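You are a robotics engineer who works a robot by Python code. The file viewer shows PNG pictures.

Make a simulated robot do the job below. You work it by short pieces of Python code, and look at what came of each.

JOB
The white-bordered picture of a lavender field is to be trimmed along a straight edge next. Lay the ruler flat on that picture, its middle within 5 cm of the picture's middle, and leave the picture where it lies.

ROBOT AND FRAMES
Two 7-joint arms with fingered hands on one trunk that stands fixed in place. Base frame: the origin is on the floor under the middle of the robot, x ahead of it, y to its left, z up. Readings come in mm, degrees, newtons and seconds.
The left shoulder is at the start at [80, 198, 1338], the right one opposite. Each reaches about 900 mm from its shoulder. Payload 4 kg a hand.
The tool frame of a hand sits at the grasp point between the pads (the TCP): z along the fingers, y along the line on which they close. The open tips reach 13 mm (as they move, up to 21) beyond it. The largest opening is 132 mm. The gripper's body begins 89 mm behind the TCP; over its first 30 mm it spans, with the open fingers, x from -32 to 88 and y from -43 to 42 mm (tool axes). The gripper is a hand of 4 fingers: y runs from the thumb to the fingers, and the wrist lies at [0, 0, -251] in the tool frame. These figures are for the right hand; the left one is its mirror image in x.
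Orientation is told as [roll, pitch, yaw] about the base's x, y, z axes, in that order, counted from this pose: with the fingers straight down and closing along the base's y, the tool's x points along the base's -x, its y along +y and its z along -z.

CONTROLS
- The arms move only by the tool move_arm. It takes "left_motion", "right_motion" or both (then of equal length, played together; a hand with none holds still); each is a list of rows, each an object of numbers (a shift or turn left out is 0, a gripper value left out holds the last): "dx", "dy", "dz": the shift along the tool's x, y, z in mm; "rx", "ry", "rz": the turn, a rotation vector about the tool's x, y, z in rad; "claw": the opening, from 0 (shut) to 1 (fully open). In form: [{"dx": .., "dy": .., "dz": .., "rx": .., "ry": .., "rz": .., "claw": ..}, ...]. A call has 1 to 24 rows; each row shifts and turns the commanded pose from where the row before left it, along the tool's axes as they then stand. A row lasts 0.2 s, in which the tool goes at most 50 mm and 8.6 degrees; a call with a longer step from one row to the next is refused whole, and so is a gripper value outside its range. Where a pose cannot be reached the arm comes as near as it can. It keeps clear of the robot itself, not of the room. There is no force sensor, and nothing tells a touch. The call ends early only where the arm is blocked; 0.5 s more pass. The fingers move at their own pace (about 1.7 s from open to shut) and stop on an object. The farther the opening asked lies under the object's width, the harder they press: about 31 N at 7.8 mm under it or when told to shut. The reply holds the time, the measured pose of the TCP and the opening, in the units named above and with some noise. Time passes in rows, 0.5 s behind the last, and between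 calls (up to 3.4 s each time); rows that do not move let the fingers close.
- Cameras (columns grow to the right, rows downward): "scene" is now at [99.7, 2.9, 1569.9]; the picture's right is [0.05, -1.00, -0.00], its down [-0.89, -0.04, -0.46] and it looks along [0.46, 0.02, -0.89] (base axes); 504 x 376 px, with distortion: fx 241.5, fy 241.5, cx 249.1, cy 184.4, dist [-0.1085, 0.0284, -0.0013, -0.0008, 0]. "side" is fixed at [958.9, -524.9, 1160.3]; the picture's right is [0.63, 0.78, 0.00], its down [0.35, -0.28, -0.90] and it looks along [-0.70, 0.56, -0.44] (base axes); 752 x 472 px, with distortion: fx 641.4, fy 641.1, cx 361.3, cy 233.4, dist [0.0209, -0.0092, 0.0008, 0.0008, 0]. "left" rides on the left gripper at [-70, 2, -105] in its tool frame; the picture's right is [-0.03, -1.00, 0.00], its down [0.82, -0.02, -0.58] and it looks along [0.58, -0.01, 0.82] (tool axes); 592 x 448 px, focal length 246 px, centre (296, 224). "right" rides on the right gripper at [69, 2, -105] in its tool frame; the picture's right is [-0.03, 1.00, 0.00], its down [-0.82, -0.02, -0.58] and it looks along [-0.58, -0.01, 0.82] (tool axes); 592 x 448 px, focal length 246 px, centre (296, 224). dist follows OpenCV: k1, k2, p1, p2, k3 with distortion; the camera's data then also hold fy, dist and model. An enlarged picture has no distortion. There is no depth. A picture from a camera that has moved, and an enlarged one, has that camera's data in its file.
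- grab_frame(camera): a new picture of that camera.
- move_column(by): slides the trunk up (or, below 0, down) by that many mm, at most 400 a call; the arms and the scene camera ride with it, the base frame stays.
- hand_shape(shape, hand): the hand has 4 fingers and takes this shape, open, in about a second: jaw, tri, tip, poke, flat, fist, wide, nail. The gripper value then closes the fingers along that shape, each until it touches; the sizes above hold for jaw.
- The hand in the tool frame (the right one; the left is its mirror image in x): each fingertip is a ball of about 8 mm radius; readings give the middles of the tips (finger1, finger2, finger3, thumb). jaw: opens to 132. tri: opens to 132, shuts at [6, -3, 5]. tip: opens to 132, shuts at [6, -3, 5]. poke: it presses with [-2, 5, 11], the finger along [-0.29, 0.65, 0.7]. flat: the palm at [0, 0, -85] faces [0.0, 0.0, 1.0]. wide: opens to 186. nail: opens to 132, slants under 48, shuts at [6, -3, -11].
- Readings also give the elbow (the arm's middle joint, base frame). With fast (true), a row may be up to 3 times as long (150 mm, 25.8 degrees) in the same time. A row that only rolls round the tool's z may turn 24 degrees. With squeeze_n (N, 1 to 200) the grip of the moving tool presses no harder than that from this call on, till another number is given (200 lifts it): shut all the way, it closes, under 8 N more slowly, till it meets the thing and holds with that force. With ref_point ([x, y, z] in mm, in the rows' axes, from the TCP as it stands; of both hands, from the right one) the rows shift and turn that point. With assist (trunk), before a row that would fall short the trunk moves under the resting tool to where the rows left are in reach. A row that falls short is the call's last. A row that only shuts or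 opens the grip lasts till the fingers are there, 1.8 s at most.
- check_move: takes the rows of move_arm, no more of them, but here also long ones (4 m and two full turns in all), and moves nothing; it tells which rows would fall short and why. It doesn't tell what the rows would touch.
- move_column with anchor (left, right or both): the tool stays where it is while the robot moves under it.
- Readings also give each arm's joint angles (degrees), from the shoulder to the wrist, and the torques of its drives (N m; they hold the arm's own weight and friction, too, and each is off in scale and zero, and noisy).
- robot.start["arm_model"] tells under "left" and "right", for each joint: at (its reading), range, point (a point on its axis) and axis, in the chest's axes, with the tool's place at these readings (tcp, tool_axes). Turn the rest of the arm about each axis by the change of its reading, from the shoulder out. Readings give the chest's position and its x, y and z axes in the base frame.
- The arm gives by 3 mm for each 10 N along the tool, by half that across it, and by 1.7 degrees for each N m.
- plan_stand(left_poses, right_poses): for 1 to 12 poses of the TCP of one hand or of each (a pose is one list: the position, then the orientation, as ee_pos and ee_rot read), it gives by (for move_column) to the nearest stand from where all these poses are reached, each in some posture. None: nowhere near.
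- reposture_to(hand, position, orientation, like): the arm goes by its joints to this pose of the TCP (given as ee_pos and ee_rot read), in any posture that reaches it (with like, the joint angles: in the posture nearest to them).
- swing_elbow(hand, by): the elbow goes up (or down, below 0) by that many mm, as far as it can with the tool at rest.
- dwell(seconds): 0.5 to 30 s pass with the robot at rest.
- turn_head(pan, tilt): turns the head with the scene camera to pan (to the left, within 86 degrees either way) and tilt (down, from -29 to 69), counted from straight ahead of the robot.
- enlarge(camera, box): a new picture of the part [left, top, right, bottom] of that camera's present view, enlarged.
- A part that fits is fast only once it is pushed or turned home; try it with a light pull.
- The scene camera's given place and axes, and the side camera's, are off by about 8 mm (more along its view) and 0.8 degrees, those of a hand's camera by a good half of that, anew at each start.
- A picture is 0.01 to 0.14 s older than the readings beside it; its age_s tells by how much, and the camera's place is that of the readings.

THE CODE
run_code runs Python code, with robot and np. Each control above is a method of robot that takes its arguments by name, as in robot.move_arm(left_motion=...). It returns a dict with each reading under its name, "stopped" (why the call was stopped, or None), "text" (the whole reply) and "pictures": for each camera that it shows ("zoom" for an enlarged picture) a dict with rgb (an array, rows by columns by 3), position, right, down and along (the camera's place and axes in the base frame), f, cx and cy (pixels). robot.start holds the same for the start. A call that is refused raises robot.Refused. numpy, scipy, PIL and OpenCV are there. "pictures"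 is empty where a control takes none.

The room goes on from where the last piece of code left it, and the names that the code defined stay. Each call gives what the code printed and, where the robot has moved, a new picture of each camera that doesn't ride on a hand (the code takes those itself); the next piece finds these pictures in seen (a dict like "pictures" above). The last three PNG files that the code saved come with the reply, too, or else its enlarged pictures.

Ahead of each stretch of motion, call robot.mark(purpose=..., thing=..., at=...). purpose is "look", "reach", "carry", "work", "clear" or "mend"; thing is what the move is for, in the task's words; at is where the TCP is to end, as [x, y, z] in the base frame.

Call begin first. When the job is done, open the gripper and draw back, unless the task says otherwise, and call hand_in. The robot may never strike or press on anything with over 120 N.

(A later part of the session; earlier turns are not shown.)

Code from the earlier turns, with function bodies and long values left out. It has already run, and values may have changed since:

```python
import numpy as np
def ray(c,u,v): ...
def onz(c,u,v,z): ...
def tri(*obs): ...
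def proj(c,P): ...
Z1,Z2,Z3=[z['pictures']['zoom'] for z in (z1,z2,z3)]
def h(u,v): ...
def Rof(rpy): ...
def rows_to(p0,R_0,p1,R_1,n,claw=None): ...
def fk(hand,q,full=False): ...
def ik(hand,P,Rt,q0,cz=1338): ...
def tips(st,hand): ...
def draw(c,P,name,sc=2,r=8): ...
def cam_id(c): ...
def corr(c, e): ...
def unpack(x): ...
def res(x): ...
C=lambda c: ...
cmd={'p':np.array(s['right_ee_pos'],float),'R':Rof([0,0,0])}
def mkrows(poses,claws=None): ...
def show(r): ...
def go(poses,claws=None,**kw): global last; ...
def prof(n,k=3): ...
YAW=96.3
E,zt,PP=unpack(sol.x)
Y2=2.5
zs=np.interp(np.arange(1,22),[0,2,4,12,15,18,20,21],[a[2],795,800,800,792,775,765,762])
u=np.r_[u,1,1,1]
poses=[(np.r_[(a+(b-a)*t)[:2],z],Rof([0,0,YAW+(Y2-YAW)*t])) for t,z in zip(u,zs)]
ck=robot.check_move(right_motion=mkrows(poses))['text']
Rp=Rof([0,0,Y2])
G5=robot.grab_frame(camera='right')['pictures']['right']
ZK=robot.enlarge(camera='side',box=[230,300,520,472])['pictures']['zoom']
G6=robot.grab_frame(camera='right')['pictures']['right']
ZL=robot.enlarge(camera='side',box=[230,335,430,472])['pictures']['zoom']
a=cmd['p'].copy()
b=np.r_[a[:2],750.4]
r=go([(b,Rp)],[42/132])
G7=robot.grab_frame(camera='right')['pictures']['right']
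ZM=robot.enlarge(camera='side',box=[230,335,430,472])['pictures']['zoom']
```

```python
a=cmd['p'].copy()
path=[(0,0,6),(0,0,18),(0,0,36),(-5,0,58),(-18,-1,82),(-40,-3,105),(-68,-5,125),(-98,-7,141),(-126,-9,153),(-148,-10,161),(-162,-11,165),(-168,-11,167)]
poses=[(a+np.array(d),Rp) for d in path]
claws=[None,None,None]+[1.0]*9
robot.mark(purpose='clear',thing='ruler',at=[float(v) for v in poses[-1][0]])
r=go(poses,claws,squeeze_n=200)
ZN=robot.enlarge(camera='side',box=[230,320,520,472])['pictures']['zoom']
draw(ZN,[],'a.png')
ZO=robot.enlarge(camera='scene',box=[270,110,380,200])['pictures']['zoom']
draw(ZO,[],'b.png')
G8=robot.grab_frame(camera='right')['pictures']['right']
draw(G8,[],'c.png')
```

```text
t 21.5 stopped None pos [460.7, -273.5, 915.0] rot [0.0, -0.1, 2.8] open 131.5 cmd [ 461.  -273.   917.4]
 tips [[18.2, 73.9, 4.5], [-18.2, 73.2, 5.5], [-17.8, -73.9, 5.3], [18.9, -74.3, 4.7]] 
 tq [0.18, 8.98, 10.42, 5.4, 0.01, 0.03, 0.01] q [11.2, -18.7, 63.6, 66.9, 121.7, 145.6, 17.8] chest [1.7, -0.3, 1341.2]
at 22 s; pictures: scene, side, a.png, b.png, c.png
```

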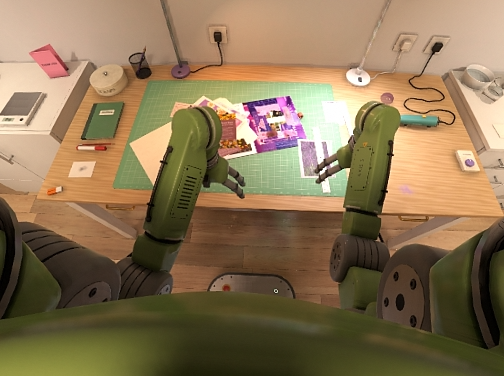

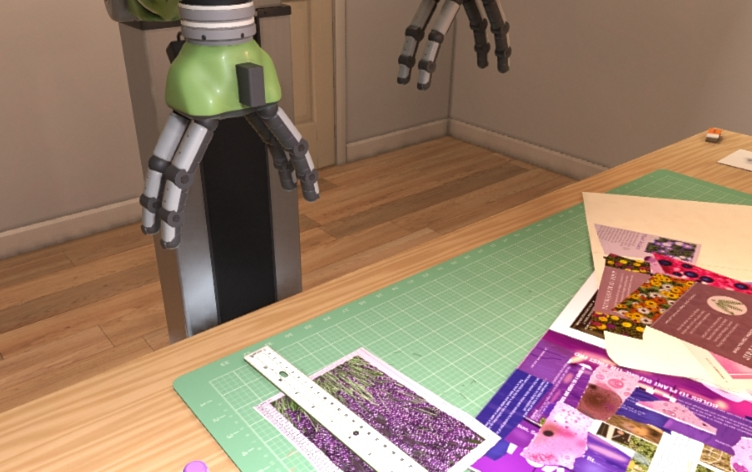

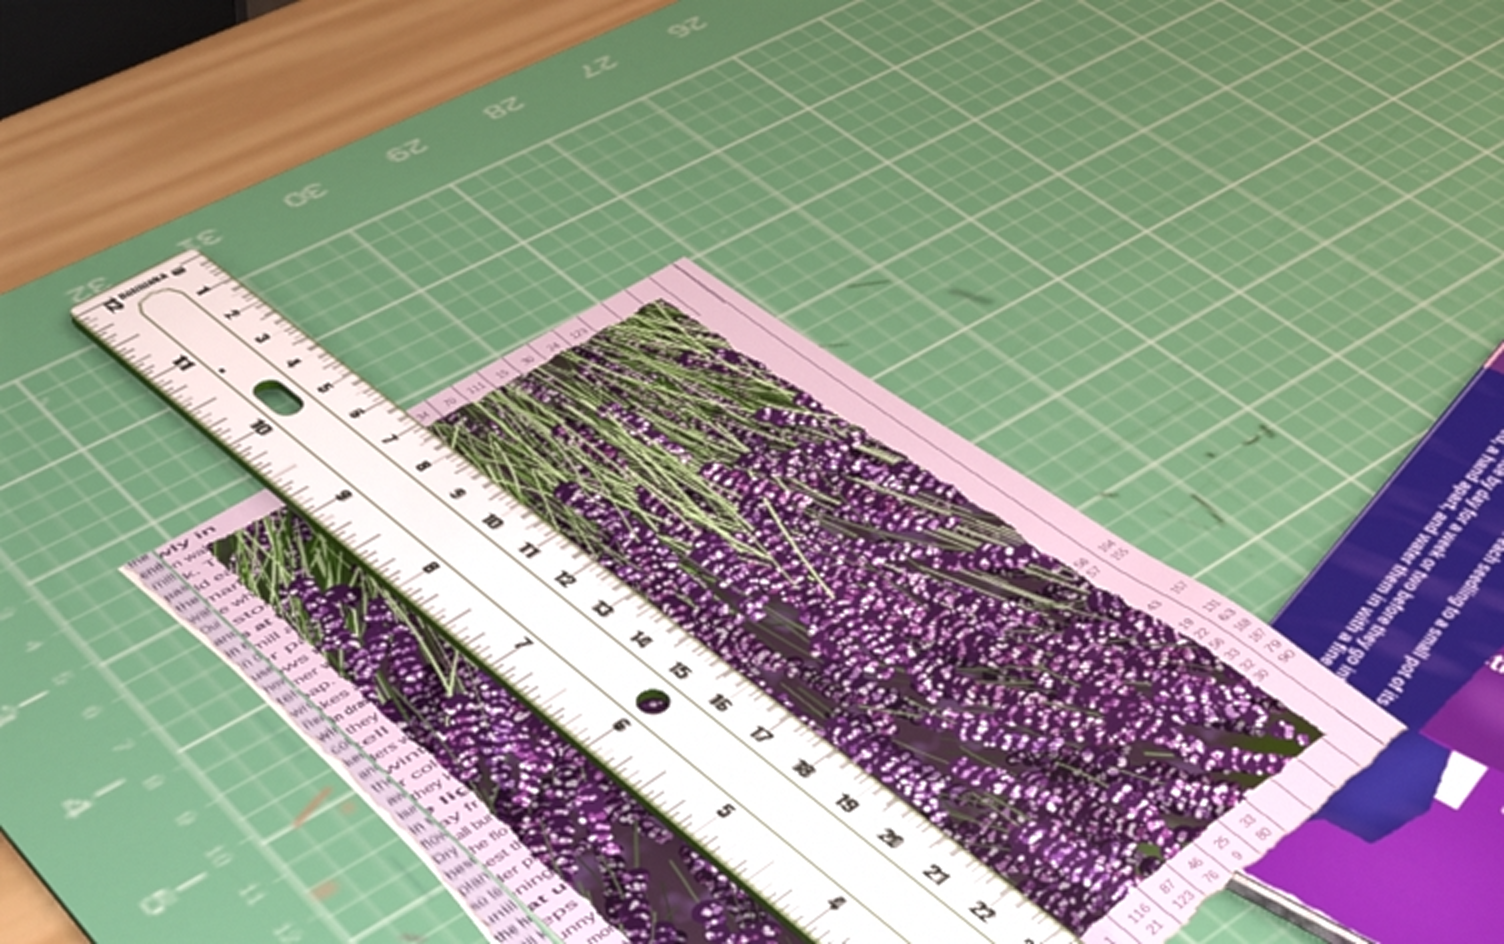

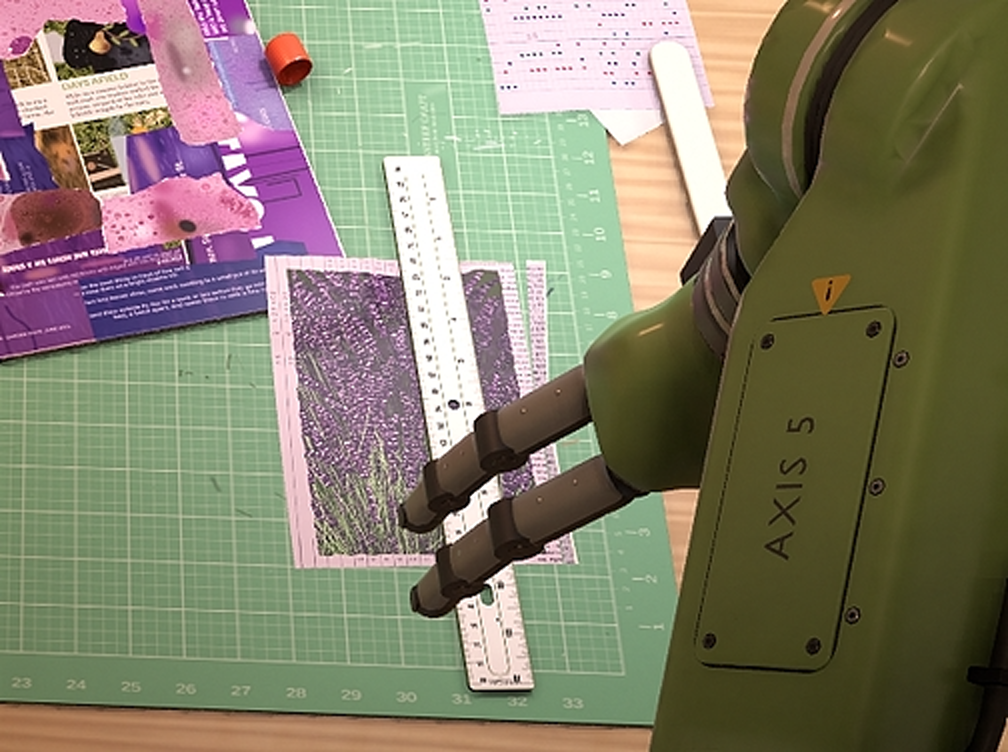

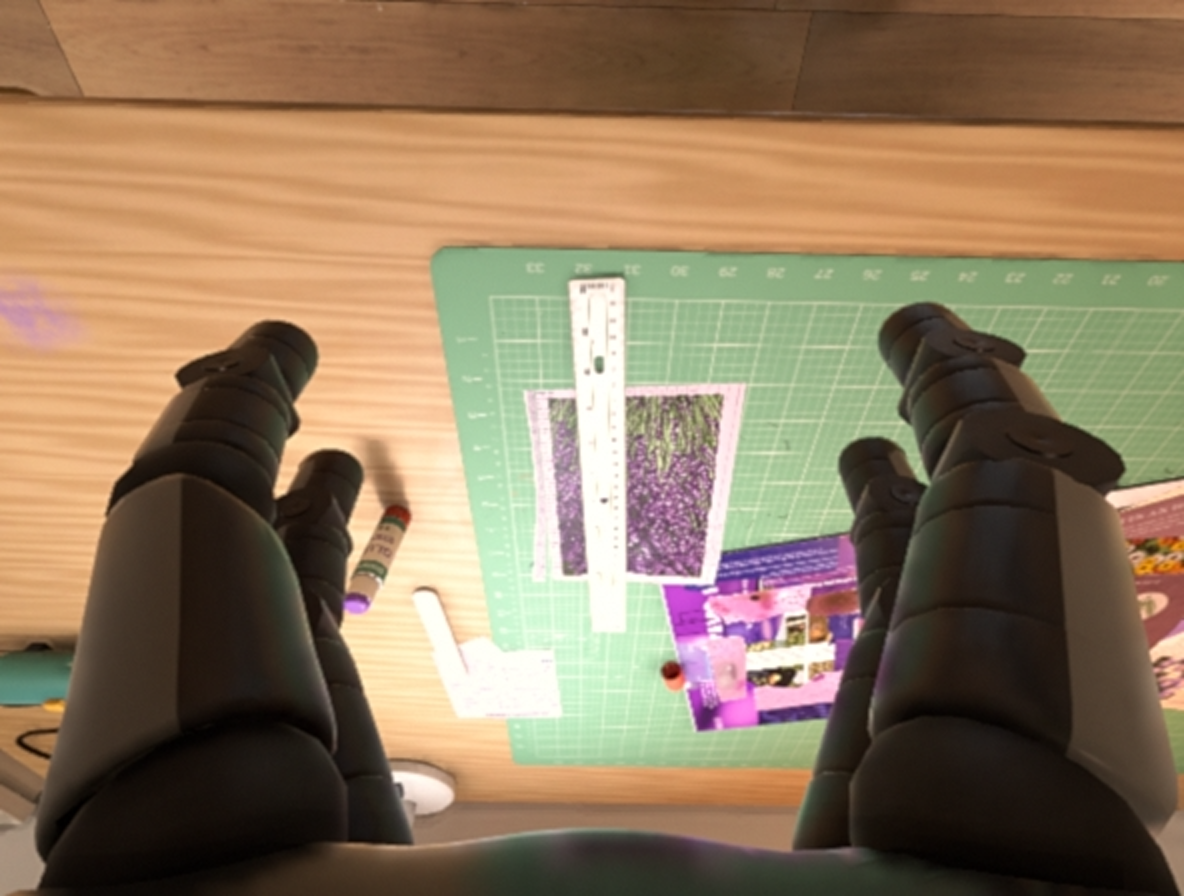

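```python
m=onz(C(ZO),*h(454,404),zt+3)
pc=np.array([onz(C(ZO),*h(u,v),zt) for u,v in ((264,256),(545,260),(578,565),(296,568))])
print(m,pc.mean(0),np.linalg.norm((m-pc.mean(0))[:2]))
for a_,b_ in (((343,129),h(685,257)),((60,283),h(119,567)),((703,368),h(1407,727))):
    print(onz(Z3,*a_,zt)-onz(ZN,*b_,zt))
print(tri((C(G8),*h(569,281)),(C(ZN),*h(71,312))),tri((C(G8),*h(604,500)),(C(ZN),*h(653,701))))
```

```text
[ 628.4 -263.   754.6] [ 628.4 -247.   751.6] 15.96137271841184
[ 0.6 -0.1  0. ]
[0.1 0.3 0. ]
[ 1.4 -1.8  0. ]
(array([ 475.1, -287.3,  754.6]), [0.1, 0.1]) (array([ 629.1, -263.9,  754.3]), [0.2, 0.2])
at 22 s; pictures: none, as the robot has not moved
```

Request:
hand_in()

```text
Handed in.
```

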